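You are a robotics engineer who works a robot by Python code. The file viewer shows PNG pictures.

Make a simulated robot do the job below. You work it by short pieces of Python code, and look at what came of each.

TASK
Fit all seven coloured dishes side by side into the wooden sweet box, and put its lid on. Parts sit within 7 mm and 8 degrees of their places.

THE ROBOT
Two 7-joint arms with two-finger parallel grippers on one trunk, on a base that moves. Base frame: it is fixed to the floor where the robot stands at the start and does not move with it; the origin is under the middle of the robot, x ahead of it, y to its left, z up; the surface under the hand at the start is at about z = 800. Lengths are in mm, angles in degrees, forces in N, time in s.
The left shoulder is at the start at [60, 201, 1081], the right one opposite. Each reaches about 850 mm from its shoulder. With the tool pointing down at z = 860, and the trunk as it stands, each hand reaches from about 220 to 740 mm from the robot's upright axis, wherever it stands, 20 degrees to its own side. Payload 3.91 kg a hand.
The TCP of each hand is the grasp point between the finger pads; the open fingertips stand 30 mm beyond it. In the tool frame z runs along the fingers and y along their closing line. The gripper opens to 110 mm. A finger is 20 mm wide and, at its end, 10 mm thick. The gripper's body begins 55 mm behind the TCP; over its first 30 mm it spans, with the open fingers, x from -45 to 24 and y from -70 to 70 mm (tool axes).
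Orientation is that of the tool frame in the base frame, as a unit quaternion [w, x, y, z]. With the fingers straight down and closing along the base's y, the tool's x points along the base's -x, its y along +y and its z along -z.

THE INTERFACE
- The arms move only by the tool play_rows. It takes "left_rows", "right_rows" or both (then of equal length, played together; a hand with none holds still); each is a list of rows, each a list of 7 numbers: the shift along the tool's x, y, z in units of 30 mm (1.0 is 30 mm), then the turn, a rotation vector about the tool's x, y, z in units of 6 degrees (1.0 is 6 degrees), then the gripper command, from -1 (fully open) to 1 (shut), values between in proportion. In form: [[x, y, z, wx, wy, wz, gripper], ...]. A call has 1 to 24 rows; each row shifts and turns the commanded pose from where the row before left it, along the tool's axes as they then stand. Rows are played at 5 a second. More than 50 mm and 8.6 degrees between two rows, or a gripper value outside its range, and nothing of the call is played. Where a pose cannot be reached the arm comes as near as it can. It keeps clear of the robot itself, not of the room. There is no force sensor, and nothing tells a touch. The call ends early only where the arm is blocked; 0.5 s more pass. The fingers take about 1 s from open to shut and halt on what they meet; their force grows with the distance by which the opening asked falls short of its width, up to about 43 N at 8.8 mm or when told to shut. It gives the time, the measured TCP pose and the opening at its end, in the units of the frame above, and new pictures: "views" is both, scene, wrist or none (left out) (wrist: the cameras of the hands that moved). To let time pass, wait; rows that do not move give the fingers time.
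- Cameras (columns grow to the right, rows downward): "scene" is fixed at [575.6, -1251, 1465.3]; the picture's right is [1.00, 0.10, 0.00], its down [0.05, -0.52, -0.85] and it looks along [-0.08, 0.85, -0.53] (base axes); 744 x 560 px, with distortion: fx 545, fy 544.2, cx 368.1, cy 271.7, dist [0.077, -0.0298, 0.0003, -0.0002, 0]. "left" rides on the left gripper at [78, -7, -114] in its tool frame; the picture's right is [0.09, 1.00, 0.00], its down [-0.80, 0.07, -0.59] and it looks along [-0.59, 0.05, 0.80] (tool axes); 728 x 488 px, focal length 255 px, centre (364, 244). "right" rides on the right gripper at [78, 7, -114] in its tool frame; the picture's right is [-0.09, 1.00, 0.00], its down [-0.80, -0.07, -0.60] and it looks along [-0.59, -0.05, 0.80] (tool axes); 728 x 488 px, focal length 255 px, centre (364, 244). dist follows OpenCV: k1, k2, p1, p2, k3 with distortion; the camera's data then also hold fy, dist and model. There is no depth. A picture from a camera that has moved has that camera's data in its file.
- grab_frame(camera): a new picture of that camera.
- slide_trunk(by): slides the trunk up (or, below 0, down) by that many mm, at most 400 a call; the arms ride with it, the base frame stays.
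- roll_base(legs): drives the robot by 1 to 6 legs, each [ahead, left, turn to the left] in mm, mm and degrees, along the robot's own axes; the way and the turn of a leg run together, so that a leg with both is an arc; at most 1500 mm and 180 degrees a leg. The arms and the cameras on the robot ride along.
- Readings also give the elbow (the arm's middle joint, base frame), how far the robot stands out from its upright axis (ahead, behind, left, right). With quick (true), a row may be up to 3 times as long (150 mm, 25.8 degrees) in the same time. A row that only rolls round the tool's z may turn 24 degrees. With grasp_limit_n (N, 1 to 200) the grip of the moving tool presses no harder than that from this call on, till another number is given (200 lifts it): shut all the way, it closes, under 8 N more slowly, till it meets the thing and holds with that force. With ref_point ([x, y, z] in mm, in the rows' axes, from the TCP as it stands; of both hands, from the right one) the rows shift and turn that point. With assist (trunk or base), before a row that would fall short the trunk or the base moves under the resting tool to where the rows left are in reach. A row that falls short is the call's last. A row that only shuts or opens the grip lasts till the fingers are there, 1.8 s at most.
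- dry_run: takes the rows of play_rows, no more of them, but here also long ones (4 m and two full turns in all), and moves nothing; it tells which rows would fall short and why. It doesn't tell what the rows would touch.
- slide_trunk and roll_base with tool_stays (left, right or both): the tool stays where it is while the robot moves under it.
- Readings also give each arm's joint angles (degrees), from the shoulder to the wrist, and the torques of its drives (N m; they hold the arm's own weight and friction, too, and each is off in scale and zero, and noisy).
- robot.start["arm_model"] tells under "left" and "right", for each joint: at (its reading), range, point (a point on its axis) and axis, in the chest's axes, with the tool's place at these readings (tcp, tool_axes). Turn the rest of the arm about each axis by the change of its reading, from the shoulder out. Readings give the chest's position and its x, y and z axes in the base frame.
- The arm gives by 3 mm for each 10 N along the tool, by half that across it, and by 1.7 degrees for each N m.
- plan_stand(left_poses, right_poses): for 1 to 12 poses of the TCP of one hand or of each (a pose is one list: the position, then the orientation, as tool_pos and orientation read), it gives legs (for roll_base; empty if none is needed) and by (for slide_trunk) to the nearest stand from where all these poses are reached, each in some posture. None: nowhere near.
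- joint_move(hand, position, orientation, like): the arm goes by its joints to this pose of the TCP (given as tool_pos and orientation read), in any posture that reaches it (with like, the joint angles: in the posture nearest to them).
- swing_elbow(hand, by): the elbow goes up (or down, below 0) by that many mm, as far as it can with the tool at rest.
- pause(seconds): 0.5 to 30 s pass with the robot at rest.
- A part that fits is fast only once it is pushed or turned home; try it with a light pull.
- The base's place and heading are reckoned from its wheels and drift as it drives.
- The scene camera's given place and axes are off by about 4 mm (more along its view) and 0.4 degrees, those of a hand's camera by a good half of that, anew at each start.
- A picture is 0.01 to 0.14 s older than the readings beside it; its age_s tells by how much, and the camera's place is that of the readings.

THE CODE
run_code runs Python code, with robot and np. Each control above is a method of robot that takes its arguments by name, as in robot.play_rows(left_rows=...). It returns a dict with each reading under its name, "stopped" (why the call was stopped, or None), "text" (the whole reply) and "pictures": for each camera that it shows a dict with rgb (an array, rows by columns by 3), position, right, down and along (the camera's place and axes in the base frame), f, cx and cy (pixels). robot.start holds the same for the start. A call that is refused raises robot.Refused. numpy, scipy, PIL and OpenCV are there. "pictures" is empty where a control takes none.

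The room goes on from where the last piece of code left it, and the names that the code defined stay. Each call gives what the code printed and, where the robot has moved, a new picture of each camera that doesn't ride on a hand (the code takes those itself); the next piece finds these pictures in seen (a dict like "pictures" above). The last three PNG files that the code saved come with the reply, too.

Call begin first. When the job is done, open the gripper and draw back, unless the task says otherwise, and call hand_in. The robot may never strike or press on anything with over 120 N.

Request:
begin()

```text
The code runs in /workdir/runs/start0.
time: 0.0
left_tool_pos: [360.6, 263.2, 1114.2]
left_orientation: [0.0, 0.0, 1.0, 0.0]
left_opening: 109.9
left_joint angles: [-4.7, 0.2, 0.0, 107.0, -20.7, 75.5, 10.3]
left_joint torques: [-2.34, -5.75, 1.93, -5.47, 0.05, 0.0, 0.02]
left_elbow: [60.2, 320.3, 1401.0]
right_tool_pos: [370.9, -67.6, 1071.0]
right_orientation: [-0.002, 0.001, 1.0, 0.0]
right_opening: 110.2
right_joint angles: [-30.9, 19.0, 1.1, 106.5, -18.9, 66.6, 41.3]
right_joint torques: [-2.66, -7.87, 0.71, -3.53, -0.18, -0.03, -0.15]
right_elbow: [154.1, -259.2, 1403.3]
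trunk travel left (down, up): [-525.0, 65.0]
robot x, y, heading: [1.2, -2.3, 0.1]
stands out: [424.0, 287.0, 383.0, 327.0]
chest position: [1.6, -0.0, 1079.6]
chest axes: [[1.0, 0.0, -0.0012], [0.0, 1.0, -0.0004], [0.0012, 0.0004, 1.0]]
at 0 s; pictures: scene
```

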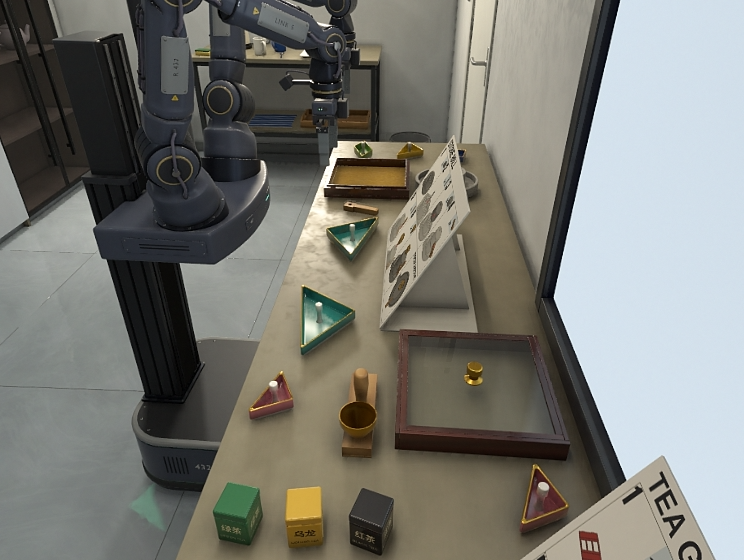

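```python
import PIL.Image as I, cv2, json
print({k:(v if k not in('pictures','arm_model','text') else type(v)) for k,v in robot.start.items()})
print(robot.start['arm_model'])
def grab(c,name=None,scale=2):
    r=robot.grab_frame(camera=c)
    p=r['pictures'][c]
    im=I.fromarray(p['rgb']); 
    im.resize((im.width*scale,im.height*scale),I.LANCZOS).save((name or c)+'.png')
    return p
pl=grab('left');pr=grab('right');ps=grab('scene')
print({k:v for k,v in pl.items() if k!='rgb'})
print({k:v for k,v in ps.items() if k!='rgb'})
```

```text
{'stopped': None, 'text': <class 'str'>, 'time': 0.0, 'left_tool_pos': [360.6, 263.2, 1114.2], 'left_orientation': [0.0, 0.0, 1.0, 0.0], 'left_opening': 109.9, 'left_joint angles': [-4.7, 0.2, 0.0, 107.0, -20.7, 75.5, 10.3], 'left_joint torques': [-2.34, -5.75, 1.93, -5.47, 0.05, 0.0, 0.02], 'left_elbow': [60.2, 320.3, 1401.0], 'right_tool_pos': [370.9, -67.6, 1071.0], 'right_orientation': [-0.002, 0.001, 1.0, 0.0], 'right_opening': 110.2, 'right_joint angles': [-30.9, 19.0, 1.1, 106.5, -18.9, 66.6, 41.3], 'right_joint torques': [-2.66, -7.87, 0.71, -3.53, -0.18, -0.03, -0.15], 'right_elbow': [154.1, -259.2, 1403.3], 'trunk travel left (down, up)': [-525.0, 65.0], 'robot x, y, heading': [1.2, -2.3, 0.1], 'stands out': [424.0, 287.0, 383.0, 327.0], 'chest position': [1.6, -0.0, 1079.6], 'chest axes': [[1.0, 0.0, -0.0012], [0.0, 1.0, -0.0004], [0.0012, 0.0004, 1.0]], 'pictures': <class 'dict'>, 'arm_model': <class 'dict'>}
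{'left': {'at': [-4.68, 0.17, -0.02, 106.97, -20.67, 75.48, 10.34], 'range': [[-129.0, 129.0], [-84.0, 118.0], [-147.0, 147.0], [2.0, 152.0], [-164.0, 164.0], [-115.0, 115.0], [-172.0, 172.0]], 'point': [[58.8, 145.8, -150.8], [58.6, 201.0, 0.4], [58.8, 235.7, 95.7], [59.2, 316.6, 318.0], [154.4, 299.3, 293.1], [356.5, 262.4, 240.3], [356.6, 262.4, 170.3]], 'axis': [[-0.0012, 0.3425, 0.9395], [0.082, 0.9364, -0.3413], [-0.0018, -0.3423, -0.9396], [0.0816, 0.9364, -0.3413], [-0.9528, 0.1738, 0.2491], [0.1796, 0.9837, 0.0007], [-0.0017, -0.0004, 1.0]], 'slides': [False, False, False, False, False, False, False], 'tcp': [356.9, 262.5, 35.3], 'tool_axes': [[-1.0, 0.0001, -0.0017], [0.0001, 1.0, 0.0004], [0.0017, 0.0004, -1.0]]}, 'right': {'at': [-30.91, 19.01, 1.07, 106.47, -18.87, 66.62, 41.34], 'range': [[-129.0, 129.0], [-84.0, 118.0], [-147.0, 147.0], [2.0, 152.0], [-164.0, 164.0], [-115.0, 115.0], [-172.0, 172.0]], 'point': [[58.8, -146.6, -150.9], [58.6, -201.9, 0.2], [86.9, -218.8, 96.1], [152.7, -258.4, 319.9], [221.6, -197.9, 280.4], [367.9, -69.2, 196.5], [368.0, -69.2, 126.5]], 'axis': [[0.0012, 0.3433, -0.9392], [-0.5141, 0.8058, 0.2939], [0.2783, -0.1674, 0.9458], [-0.5292, 0.795, 0.2964], [0.6898, 0.6065, -0.3954], [-0.6606, 0.7508, -0.0006], [0.0016, 0.0005, -1.0]], 'slides': [False, False, False, False, False, False, False], 'tcp': [368.2, -69.1, -8.5], 'tool_axes': [[-1.0, 0.0001, -0.0016], [0.0001, 1.0, 0.0005], [0.0016, 0.0005, -1.0]]}}
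{'position': array([ 281.6,  257.9, 1228.4]), 'right': array([-8.740e-02,  9.961e-01,  2.000e-04]), 'down': array([0.801 , 0.0702, 0.5946]), 'along': array([ 0.5924,  0.0521, -0.804 ]), 'f': 254.8, 'cx': 364.0, 'cy': 244.0, 'age_s': 0.031}
{'position': array([  575.6, -1251. ,  1465.3]), 'right': array([0.9955, 0.0951, 0.    ]), 'down': array([ 0.05  , -0.5234, -0.8506]), 'along': array([-0.0809,  0.8468, -0.5257]), 'f': 545.0, 'cx': 368.1, 'cy': 271.7, 'fy': 544.2, 'dist': array([ 0.077 , -0.0298,  0.0003, -0.0002,  0.    ]), 'model': 'radial', 'age_s': 0.065}
at 0 s; pictures: left.png, right.png, scene.png
```

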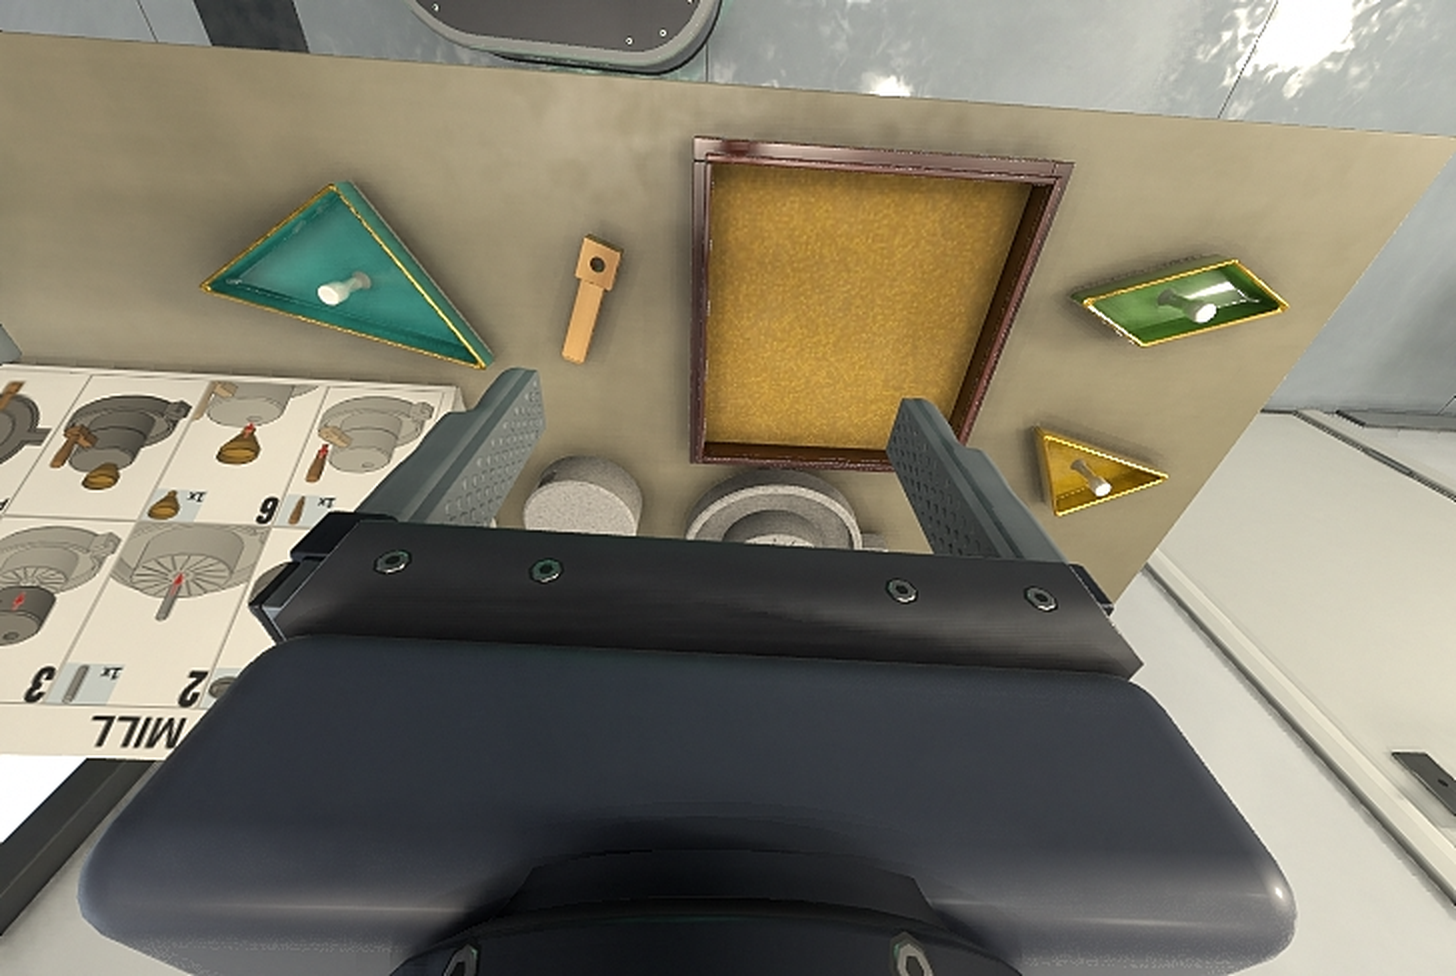

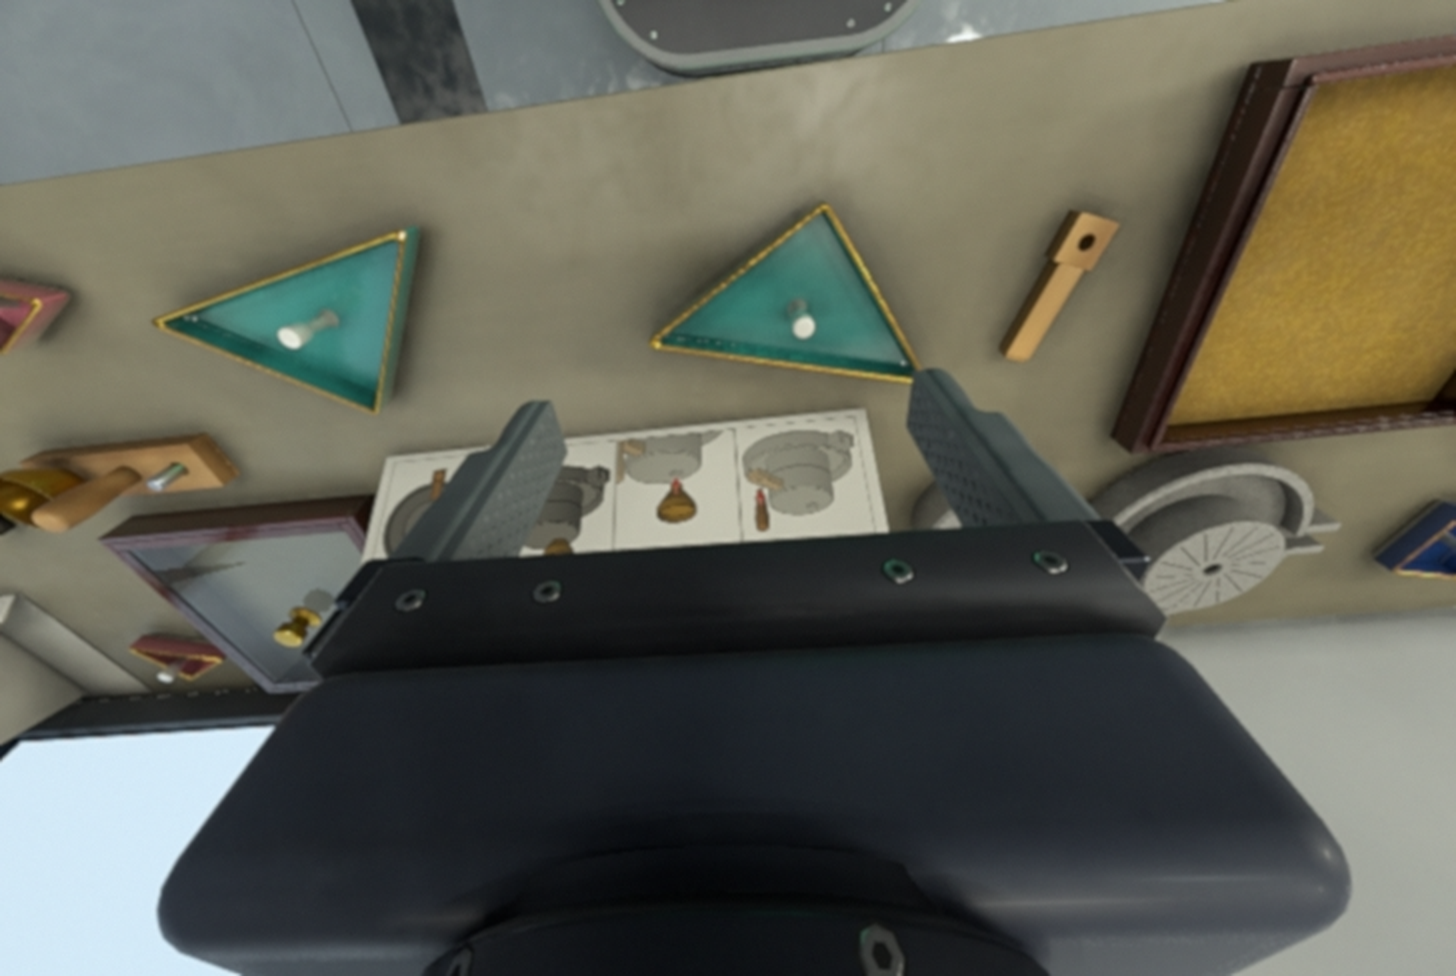

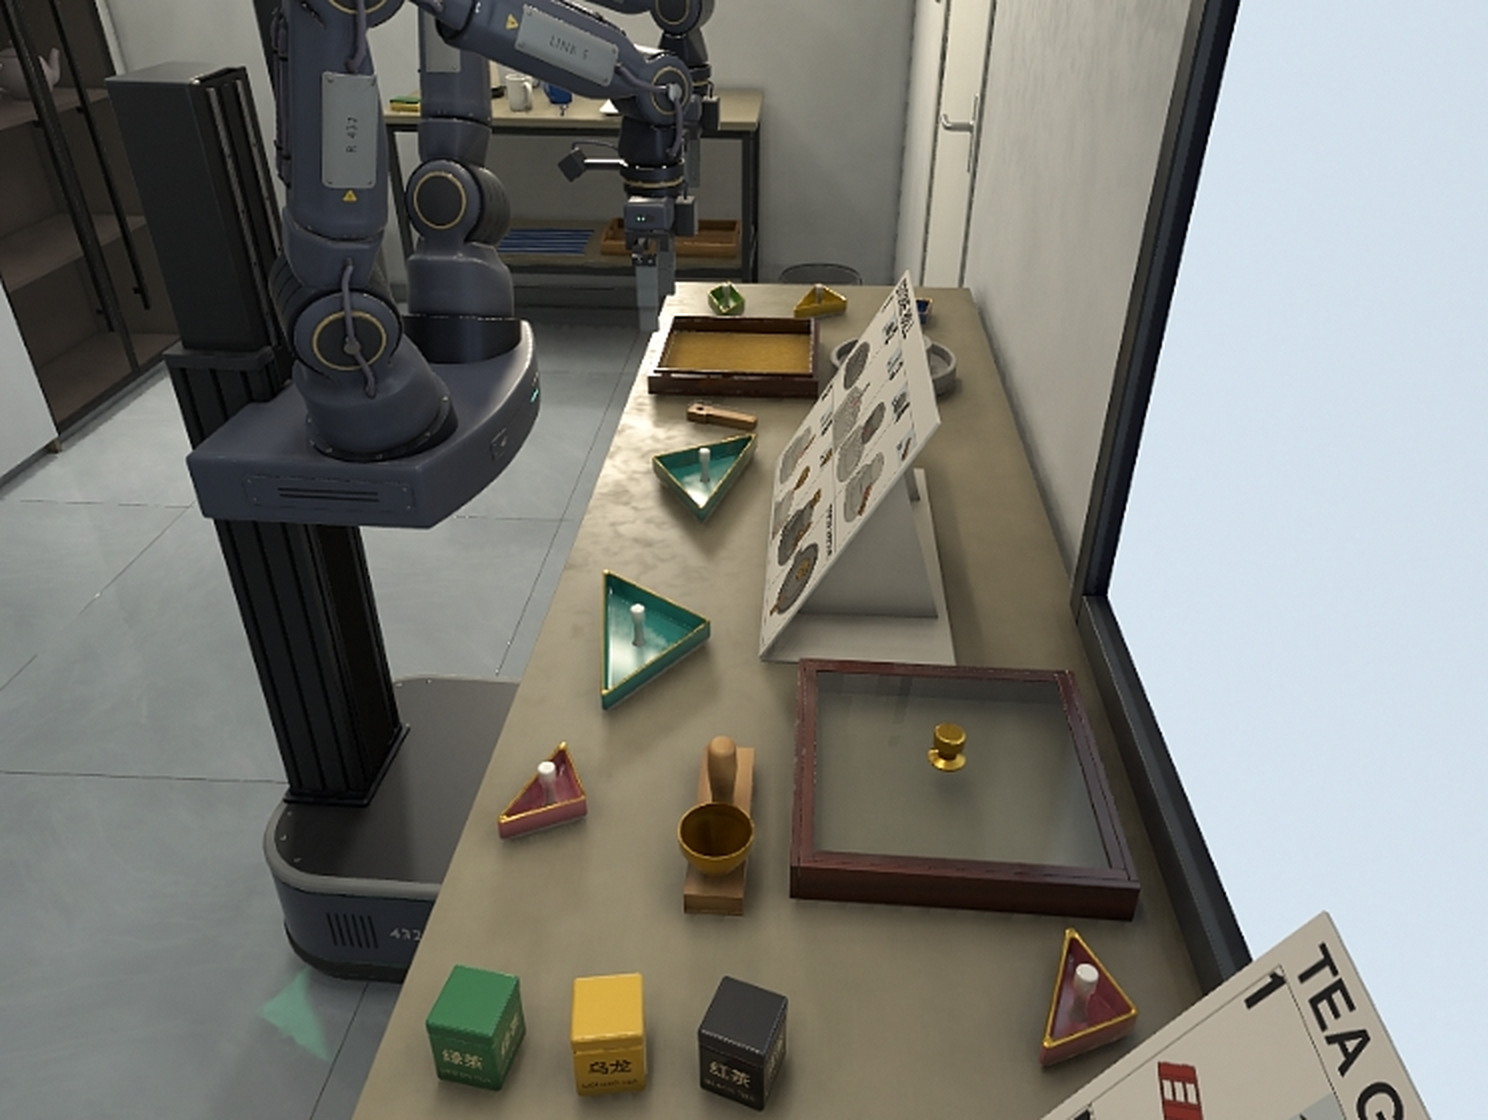

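```python
from scipy.spatial.transform import Rotation as Rot
from PIL import ImageDraw
def camR(p): return np.array([p['right'],p['down'],p['along']],float)
def proj(p,X):
    X=np.atleast_2d(np.array(X,float)); c=(X-p['position'])@camR(p).T
    x=c[:,0]/c[:,2]; y=c[:,1]/c[:,2]
    if 'dist' in p:
        k1,k2,p1,p2,k3=p['dist']; r2=x*x+y*y; g=1+k1*r2+k2*r2**2+k3*r2**3
        x,y=x*g+2*p1*x*y+p2*(r2+2*x*x), y*g+p1*(r2+2*y*y)+2*p2*x*y
    uv=np.stack([x*p['f']+p['cx'],y*p.get('fy',p['f'])+p['cy']],1)
    uv[c[:,2]<=0]=-1e5
    return uv
def ray(p,uv):
    uv=np.atleast_2d(np.array(uv,float))
    K=np.array([[p['f'],0,p['cx']],[0,p.get('fy',p['f']),p['cy']],[0,0,1]])
    n=cv2.undistortPoints(uv.reshape(-1,1,2),K,np.array(p.get('dist',np.zeros(5)),float)).reshape(-1,2)
    d=np.c_[n,np.ones(len(n))]@camR(p)
    return d/np.linalg.norm(d,axis=1)[:,None]
def unproj(p,uv,z):
    d=ray(p,uv); t=(z-p['position'][2])/d[:,2]
    return p['position']+d*t[:,None]
def tri(obs):
    A=np.zeros((3,3));b=np.zeros(3)
    for p,uv in obs:
        d=ray(p,uv)[0];M=np.eye(3)-np.outer(d,d);A+=M;b+=M@p['position']
    X=np.linalg.solve(A,b)
    return X,[np.round(proj(p,X)[0]-uv,1) for p,uv in obs]
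def ortho(p,xr,yr,z,s=1.0,grid=50,name=None):
    # up = +x, left = +y
    H=int((xr[1]-xr[0])*s);W=int((yr[1]-yr[0])*s)
    xs=xr[1]-(np.arange(H)+.5)/s; ys=yr[1]-(np.arange(W)+.5)/s
    Y,X=np.meshgrid(ys,xs)
    uv=proj(p,np.c_[X.ravel(),Y.ravel(),np.full(X.size,z)]).reshape(H,W,2).astype(np.float32)
    im=cv2.remap(p['rgb'],uv[...,0],uv[...,1],cv2.INTER_CUBIC)
    if name:
        J=I.fromarray(im);d=ImageDraw.Draw(J,'RGBA')
        if grid:
            for x in range(int(np.ceil(xr[0]/grid))*grid,int(xr[1])+1,grid):
                v=(xr[1]-x)*s-.5; d.line([(0,v),(W,v)],fill=(255,255,255,70)); d.text((2,v-11),str(x),fill=(255,0,0,255))
            for y in range(int(np.ceil(yr[0]/grid))*grid,int(yr[1])+1,grid):
                u=(yr[1]-y)*s-.5; d.line([(u,0),(u,H)],fill=(255,255,255,70)); d.text((u+2,2),str(y),fill=(255,0,0,255))
        J.save(name+'.png')
    return im
ortho(pl,(150,900),(-400,950),800,1.1,name='o1')
ortho(pr,(150,900),(-900,600),800,1.0,name='o2')
ortho(ps,(150,900),(-1000,950),800,0.8,name='o3');
```

```text
at 0 s; pictures: o1.png, o2.png, o3.png
```

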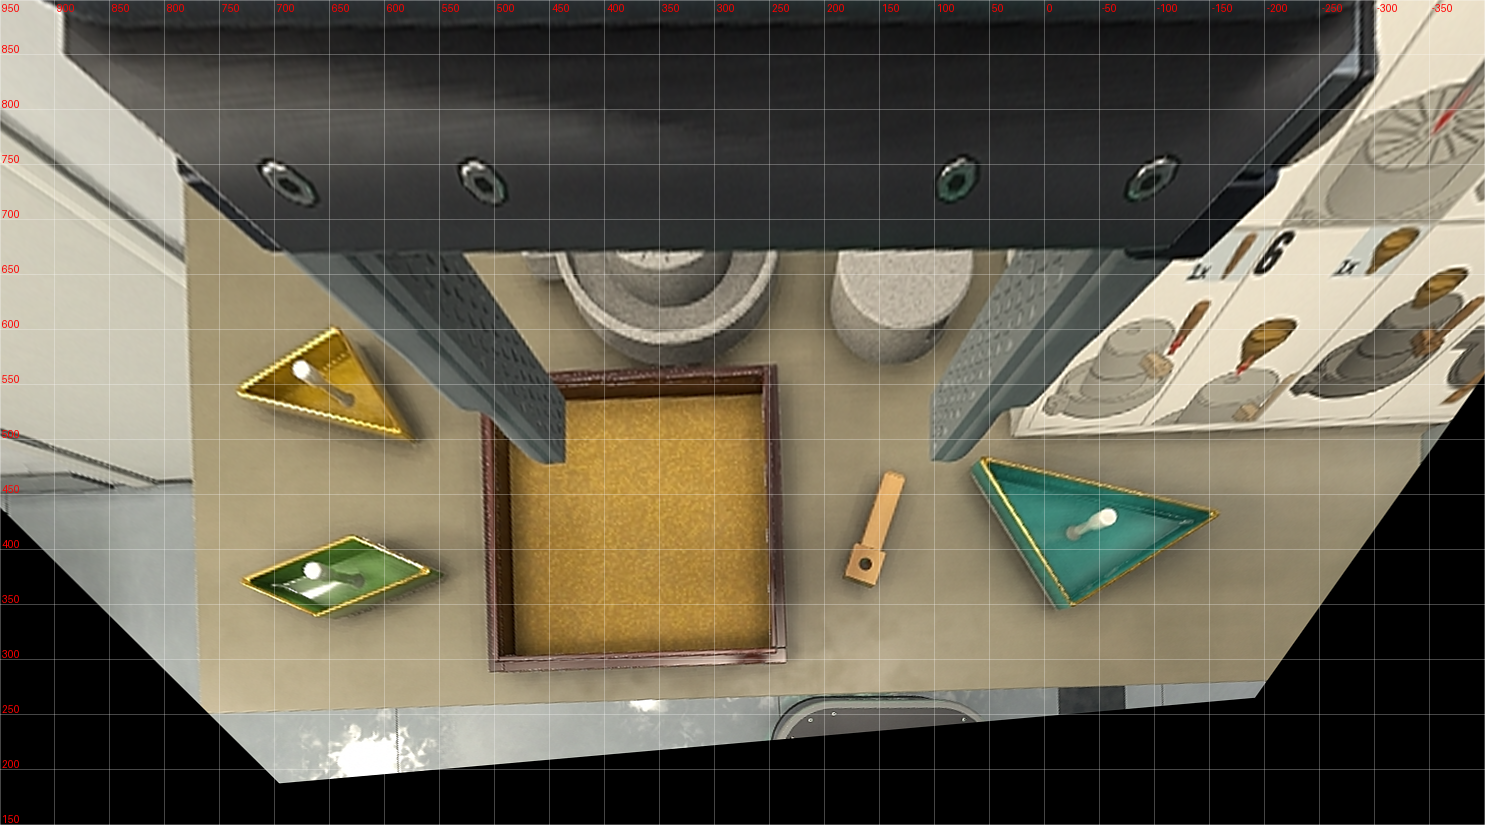

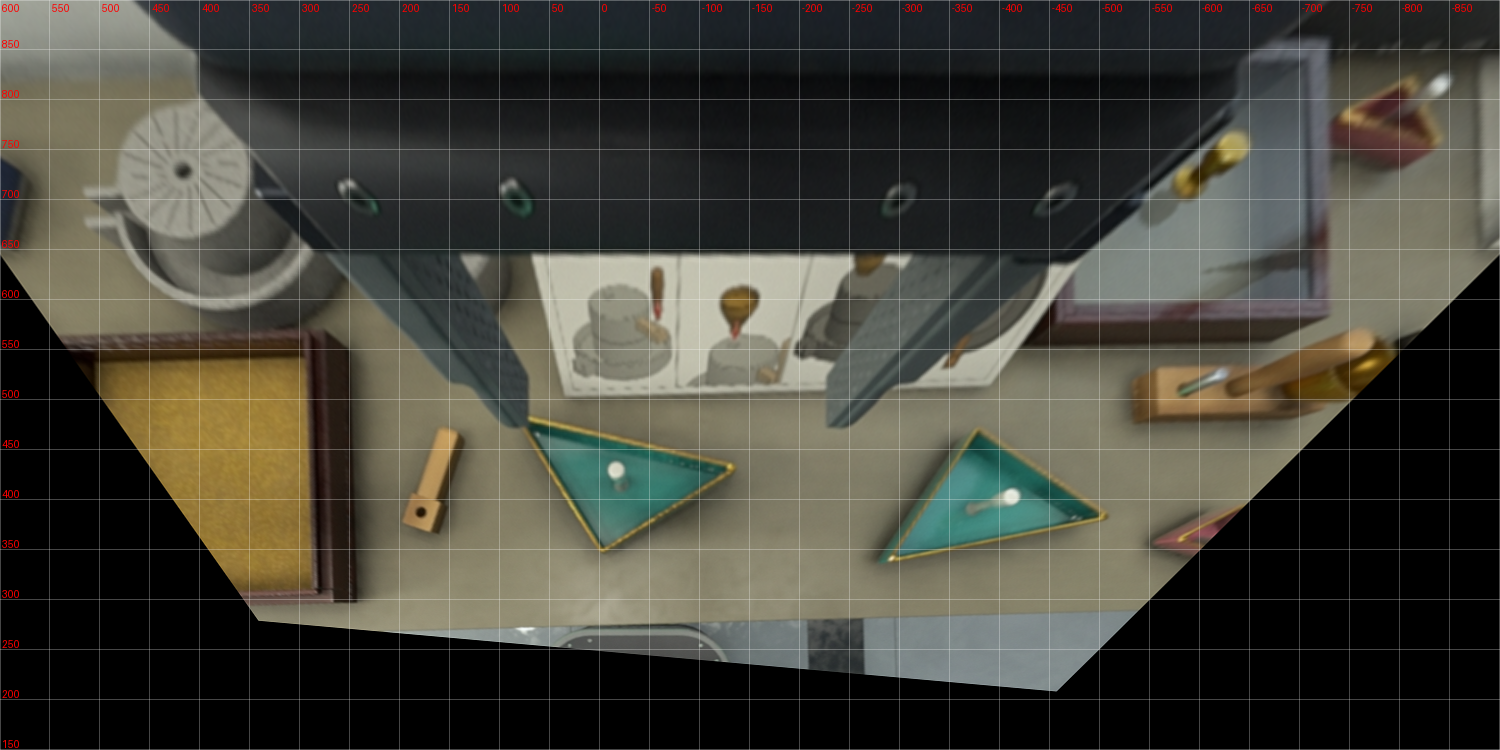

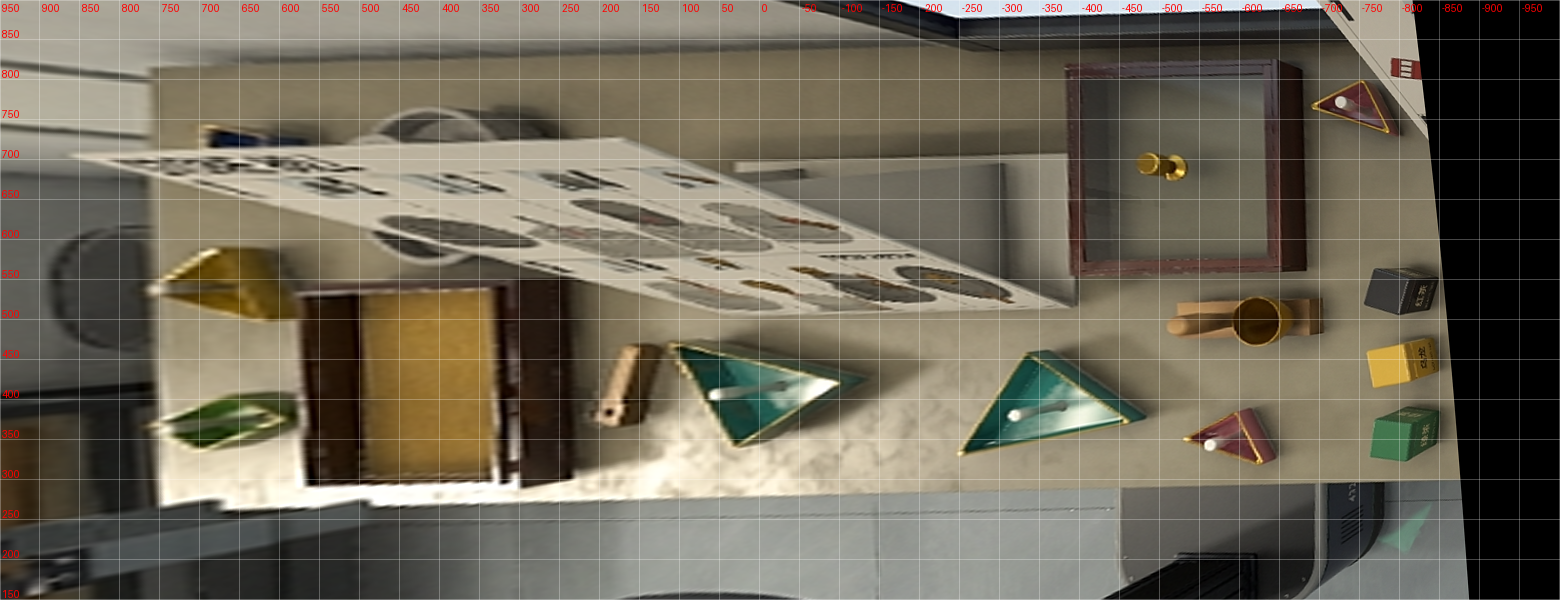

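```python
h=lambda u,v:((u+.5)/2-.5,(v+.5)/2-.5)
print('tealA post',tri([(pl,h(331,293)),(pr,h(803,326)),(ps,h(705,452))]))
print('tealA apex',tri([(pl,h(335,185)),(pr,h(826,206)),(ps,h(654,458))]))
print('tealA c1',tri([(pl,h(203,288)),(pr,h(653,345)),(ps,h(702,508))]))
print('tealA c2',tri([(pl,h(484,367)),(ps,h(755,434))]))
print('tealB post',tri([(pr,h(290,337)),(ps,h(638,609))]))
print('lid knob',tri([(pr,h(289,633)),(ps,h(950,732))]))
print('pink2 post',tri([(pr,h(165,677)),(ps,h(1086,973))]))
print('green post',tri([(pl,h(1205,312)),(ps,h(726,286))]))
print('yel post',tri([(pl,h(1102,489)),(ps,h(820,287))]))
print('poster corner',tri([(pl,h(458,387)),(pr,h(864,409))]))
print('box corner',tri([(pl,h(694,137)),(pr,h(1289,59)),(ps,h(648,376))]))
print('stand corner',tri([(pr,h(386,459)),(ps,h(760,655))]))
def q2R(q): return Rot.from_quat([q[1],q[2],q[3],q[0]]).as_matrix()
def R2q(R):
    q=Rot.from_matrix(R).as_quat(); return [float(q[3]),float(q[0]),float(q[1]),float(q[2])]
R0=np.diag([-1.,1,-1])
def Rd(yaw=0,pitch=0,roll=0):
    # yaw about base z; pitch about tool y ; roll about tool x
    return Rot.from_euler('z',yaw,degrees=True).as_matrix()@R0@Rot.from_euler('y',pitch,degrees=True).as_matrix()@Rot.from_euler('x',roll,degrees=True).as_matrix()
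S=dict(robot.start); G={'left':-1.,'right':-1.}
def upd(r):
    for k,v in r.items():
        if k!='pictures': S[k]=v
    if r.get('stopped'): print('STOPPED',r['stopped'])
    return r
def pose(hd): return np.array(S[hd+'_tool_pos'],float),q2R(S[hd+'_orientation'])
def yawof(R): return np.degrees(np.arctan2(-R[0,1],R[1,1]))
def mkrows(p0,Ra,p1,Rb,g,step=30,astep=7):
    rv=Rot.from_matrix(Ra.T@Rb).as_rotvec()
    n=int(max(1,np.ceil(np.linalg.norm(p1-p0)/step),np.ceil(np.degrees(np.linalg.norm(rv))/astep)))
    rows=[];R=Ra.copy();dR=Rot.from_rotvec(rv/n).as_matrix()
    for i in range(n):
        rows.append([float(a) for a in list(R.T@(p1-p0)/n/30)+list(np.degrees(rv)/n/6)+[g]]);R=R@dR
    return rows
def status(hd):
    p,R=pose(hd); print(hd,'t',S['time'],np.round(p,1),'yaw %.1f'%yawof(R),'z-axis',np.round(R[:,2],3),'open',S[hd+'_opening'],'J',S[hd+'_joint angles'],'elbow',S[hd+'_elbow'])
def go(hd,p1=None,R1=None,step=30,astep=7,dry=False,quiet=False,**kw):
    p0,Ra=pose(hd)
    p1=p0 if p1 is None else np.array(p1,float); R1=Ra if R1 is None else R1
    rows=mkrows(p0,Ra,p1,R1,G[hd],step,astep)
    if dry:
        rows=mkrows(p0,Ra,p1,R1,G[hd],max(step,np.linalg.norm(p1-p0)/20),astep*2)
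        print(robot.dry_run(**{hd+'_rows':rows})['text']);return
    for i in range(0,len(rows),24):
        r=upd(robot.play_rows(**{hd+'_rows':rows[i:i+24]},**kw))
        if r['stopped']: print(r['text']); status(hd); raise RuntimeError('stopped')
    if not quiet: status(hd)
    return r
shots=[]
def shot(hd='left',name=None,scale=2):
    r=robot.grab_frame(camera=hd);p=r['pictures'][hd]
    if hd!='scene':
        p['tp'],p['tR']=pose(hd)
    p['base']=S['robot x, y, heading'];p['hd']=hd
    shots.append(p);p['id']=len(shots)-1
    if name:
        im=I.fromarray(p['rgb']); im.resize((int(im.width*scale),int(im.height*scale)),I.LANCZOS).save(name+'.png')
    return p
go('left',[420,370,1000],Rd(0),dry=True)
print(robot.grab_frame(camera='left')['text'])
```

```text
tealA post (array([415.96346324, -23.26675682, 838.88324763]), [array([2.1, 0.9]), array([-1.5,  0.6]), array([-0.8, -0.4])])
tealA apex (array([347.2870585 ,  -6.99388347, 819.42067095]), [array([2.6, 1.2]), array([-2.2,  0.8]), array([-0.8, -0.7])])
tealA c1 (array([ 426.32703905, -132.20054823,  820.35297443]), [array([2.9, 0.5]), array([-2. ,  0.3]), array([-0.4, -0.7])])
tealA c2 (array([473.41353079,  67.51321023, 821.33493489]), [array([0.2, 0.6]), array([-0.3,  0.1])])
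tealB post (array([ 392.35111668, -374.93732738,  839.17856541]), [array([0.5, 0.6]), array([-0.4,  0. ])])
lid knob (array([ 683.88986093, -547.901032  ,  854.03532058]), [array([0.5, 1.1]), array([-1.3,  0.7])])
pink2 post (array([ 759.98212018, -758.17640894,  840.03509854]), [array([-0., -0.]), array([ 0.1, -0.1])])
green post (array([374.77744318, 635.41689743, 832.11220962]), [array([-0.1,  1.2]), array([-0.4,  0.2])])
yel post (array([542.47806195, 643.15739355, 833.28227456]), [array([0. , 0.3]), array([-0.1,  0.1])])
poster corner (array([501.18400688,  33.07038747, 805.61996038]), [array([ 0., -0.]), array([-0.,  0.])])
box corner (array([298.40756748, 238.40522375, 827.3808984 ]), [array([1.1, 1.7]), array([-3.3,  1.7]), array([-1. , -0.5])])
stand corner (array([ 516.14993537, -389.67625798,  801.92307595]), [array([0.1, 0.2]), array([-0.2,  0. ])])
every row is in reach
taken
at 0 s; pictures: scene
```

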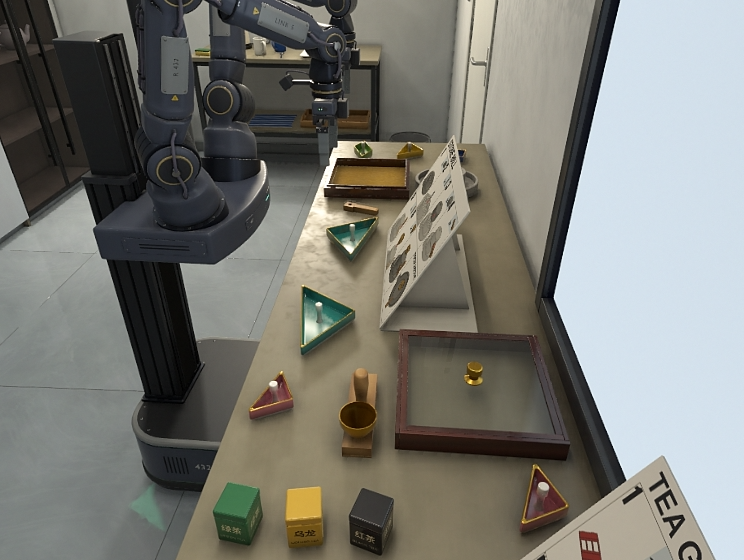

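```python
go('left',[430,375,1020],Rd(0)); a1=shot('left','a1')
go('left',[420,375,1000],Rd(0,25)); a2=shot('left','a2')
```

```text
left t 2.3 [ 428.1  374.9 1018.2] yaw 0.0 z-axis [-0.002 -0.002 -1.   ] open 109.9 J [9.7, 17.2, -9.3, 97.2, -18.7, 60.6, -9.9] elbow [158.5, 328.1, 1375.0]
left t 3.6 [ 418.4  375.3 1004.1] yaw -0.1 z-axis [-0.424 -0.002 -0.906] open 109.9 J [8.4, 31.6, -10.9, 82.6, -19.8, 85.5, -9.3] elbow [233.4, 326.1, 1340.8]
at 4 s; pictures: scene, a1.png, a2.png
```

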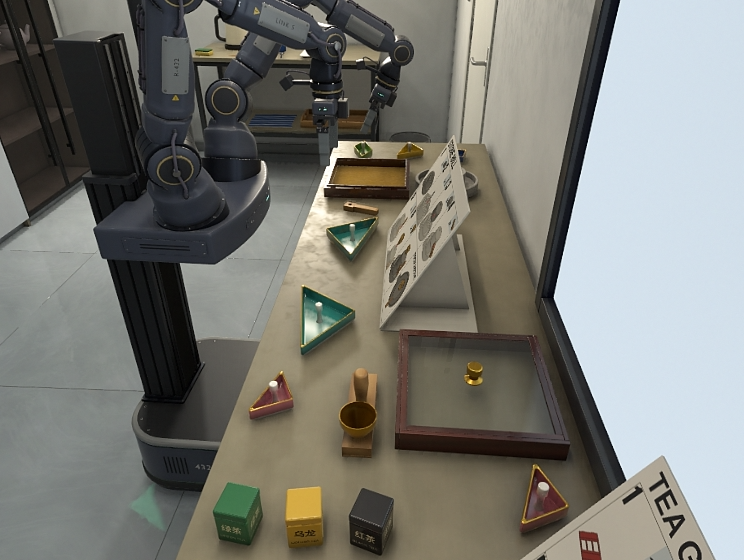

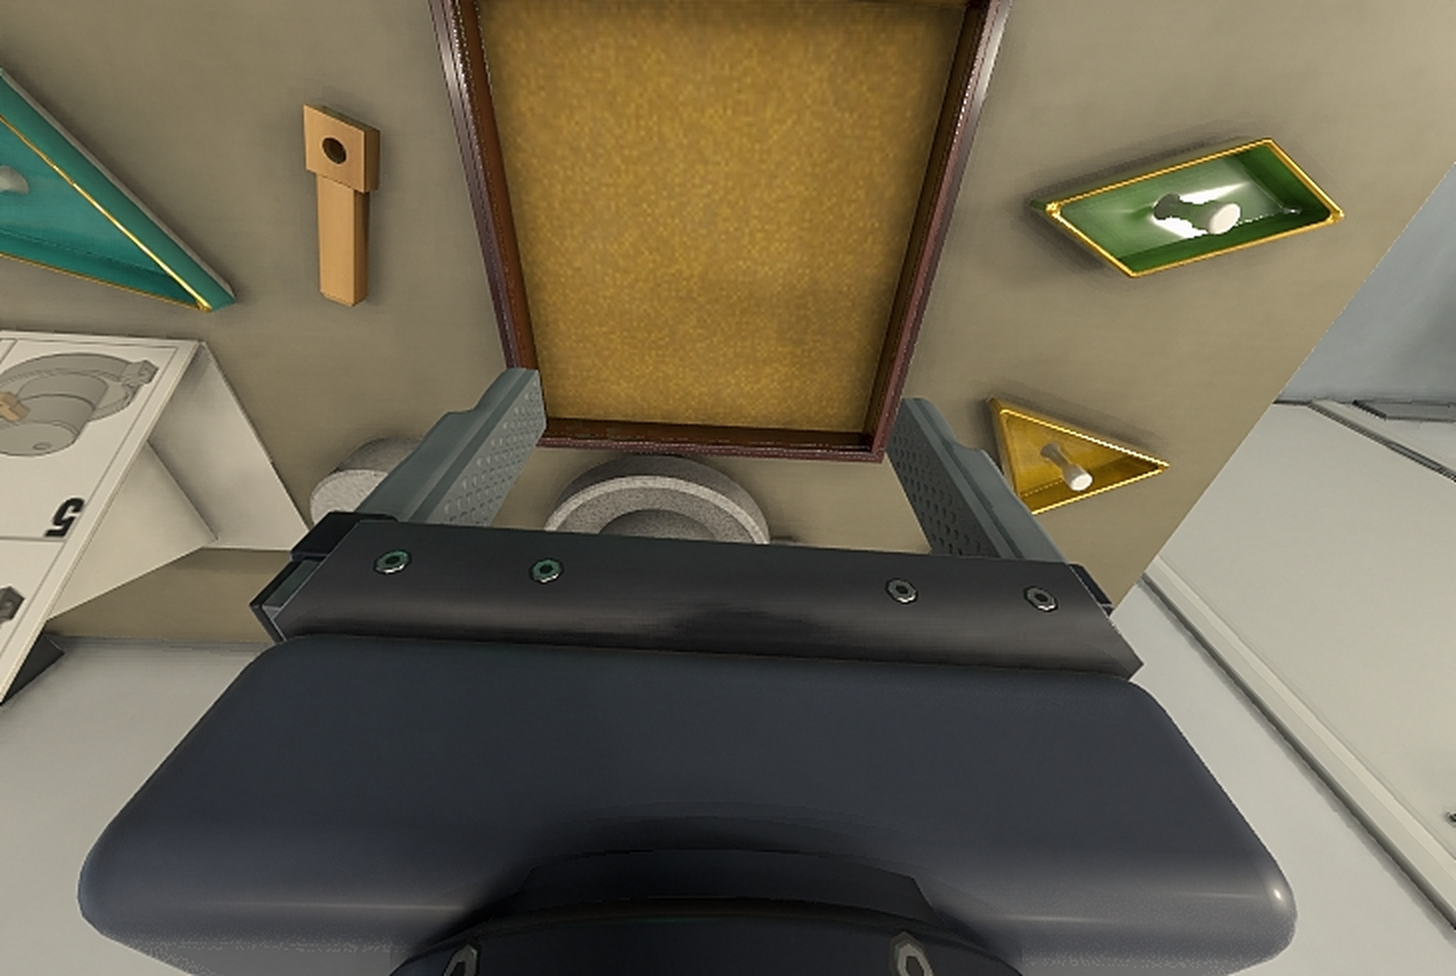

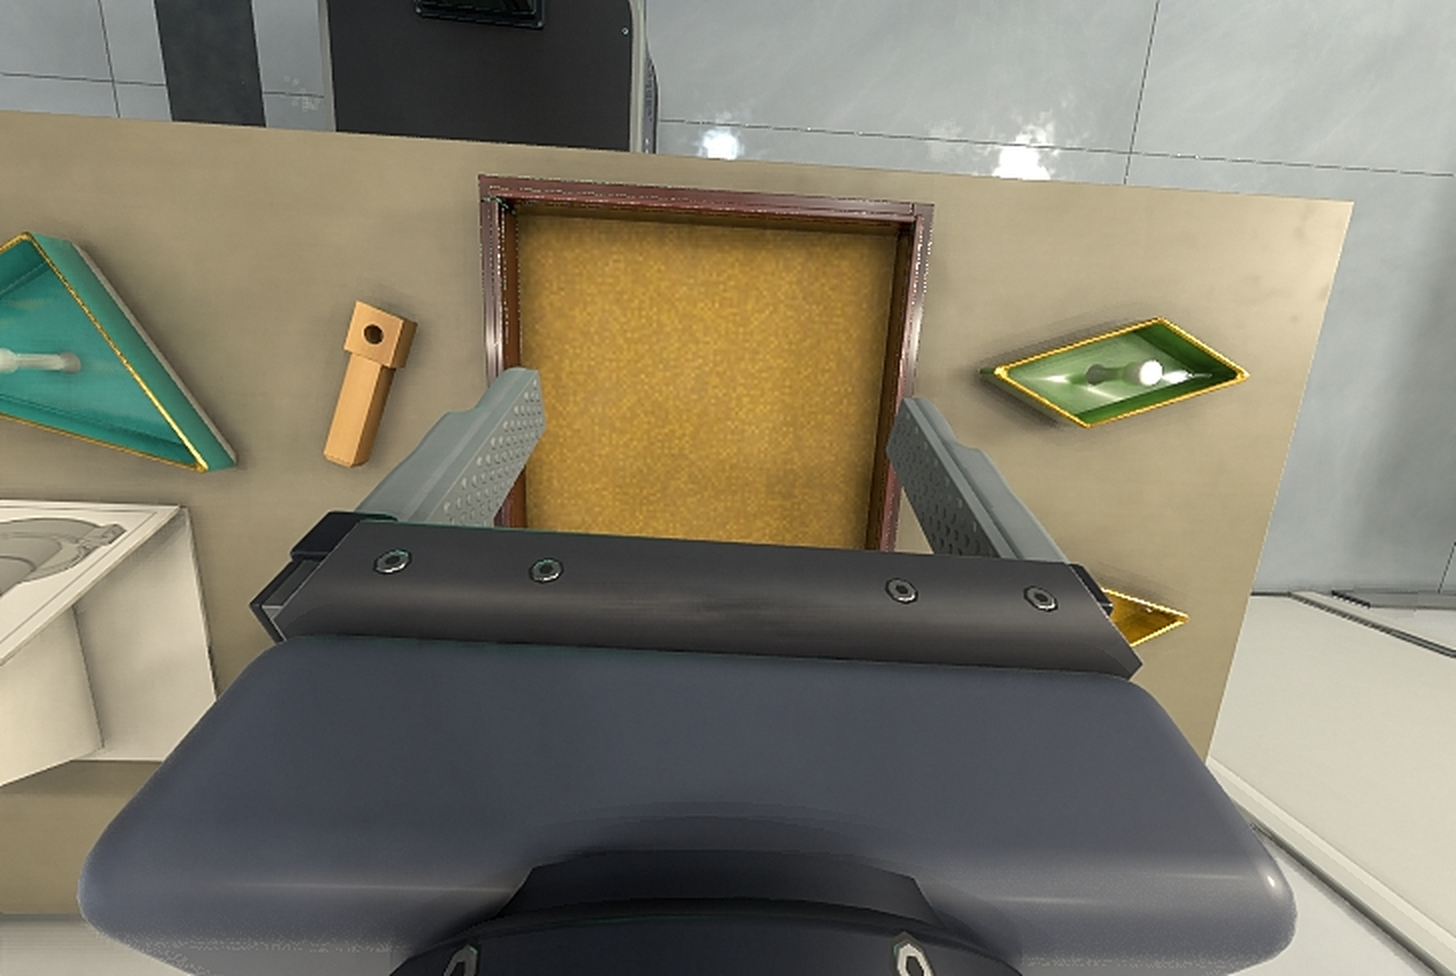

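```python
r=upd(robot.pause(seconds=1.0)); status('left'); print(S['chest position'],S['robot x, y, heading'])
cal=[shot('left')]
for P,yw,pt in [([400,375,1000],0,12),([440,375,930],0,10),([430,400,950],45,10),([420,400,950],90,10),([430,350,950],-45,10),([420,350,950],-90,10)]:
    go('left',P,Rd(yw,pt)); upd(robot.pause(seconds=0.6)); status('left'); cal.append(shot('left'))
W=I.new('RGB',(728*2,488*3))
for i,p in enumerate(cal[1:]): W.paste(I.fromarray(p['rgb']),((i%2)*728,(i//2)*488))
W.save('m.png')
```

```text
left t 4.6 [ 418.6  375.3 1004. ] yaw -0.1 z-axis [-0.42   0.002 -0.908] open 109.9 J [8.4, 31.6, -10.9, 82.6, -19.8, 85.4, -9.3] elbow [233.4, 326.1, 1340.8]
[1.8, 0.2, 1080.2] [1.2, -2.3, 0.1]
left t 5.4 [400.6 374.1 999.8] yaw -0.0 z-axis [-0.207  0.    -0.978] open 109.9 J [9.4, 21.6, -10.5, 96.0, -20.2, 69.0, -8.9] elbow [180.7, 328.2, 1369.0]
left t 6.0 [400.6 374.1 999.9] yaw 0.0 z-axis [-0.209 -0.002 -0.978] open 109.9 J [9.4, 21.6, -10.5, 96.0, -20.1, 69.1, -9.0] elbow [180.7, 328.2, 1369.0]
left t 7.0 [441.5 376.5 928.7] yaw -0.1 z-axis [-0.177 -0.002 -0.984] open 109.9 J [12.0, 33.3, -10.4, 91.5, -19.3, 59.7, -8.8] elbow [242.0, 335.0, 1333.2]
left t 7.6 [441.4 375.  927.8] yaw -0.1 z-axis [-0.177  0.    -0.984] open 109.9 J [12.0, 33.3, -10.4, 91.6, -19.3, 59.6, -8.7] elbow [241.0, 333.7, 1333.5]
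left t 9.3 [429.  401.  952.5] yaw 45.1 z-axis [-0.125 -0.125 -0.984] open 109.9 J [12.5, 29.4, -17.9, 90.6, -6.8, 61.5, 21.5] elbow [221.1, 337.7, 1348.1]
left t 9.9 [428.9 401.  952.3] yaw 45.1 z-axis [-0.125 -0.125 -0.984] open 109.9 J [12.5, 29.4, -17.9, 90.6, -6.8, 61.5, 21.4] elbow [221.1, 337.7, 1348.1]
left t 11.8 [421.  399.  950.7] yaw 90.3 z-axis [ 0.003 -0.172 -0.985] open 109.9 J [8.9, 26.4, -26.0, 96.5, 3.4, 53.7, 56.4] elbow [207.7, 326.5, 1358.8]
left t 12.4 [421.1 399.  950.5] yaw 90.1 z-axis [ 0.003 -0.172 -0.985] open 109.9 J [8.9, 26.5, -25.9, 96.5, 3.4, 53.7, 56.2] elbow [207.7, 326.5, 1358.8]
left t 16.8 [429.4 349.6 947.5] yaw -44.9 z-axis [-0.121  0.125 -0.985] open 109.9 J [9.8, 27.6, -4.2, 100.4, -31.7, 57.0, -38.6] elbow [214.6, 326.8, 1353.9]
left t 17.4 [429.7 349.9 947.6] yaw -44.9 z-axis [-0.121  0.123 -0.985] open 109.9 J [9.8, 27.6, -4.2, 100.2, -31.6, 57.1, -38.6] elbow [215.8, 327.3, 1352.0]
left t 19.1 [419.7 350.5 950.9] yaw -90.3 z-axis [ 0.005  0.173 -0.985] open 109.9 J [14.6, 22.8, 2.2, 108.2, -41.2, 49.5, -75.3] elbow [188.2, 339.2, 1362.2]
left t 19.7 [420.  350.2 950.6] yaw -90.1 z-axis [ 0.002  0.173 -0.985] open 109.9 J [14.6, 22.8, 2.2, 108.2, -41.2, 49.5, -75.2] elbow [188.2, 339.2, 1362.2]
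at 20 s; pictures: scene, m.png
```

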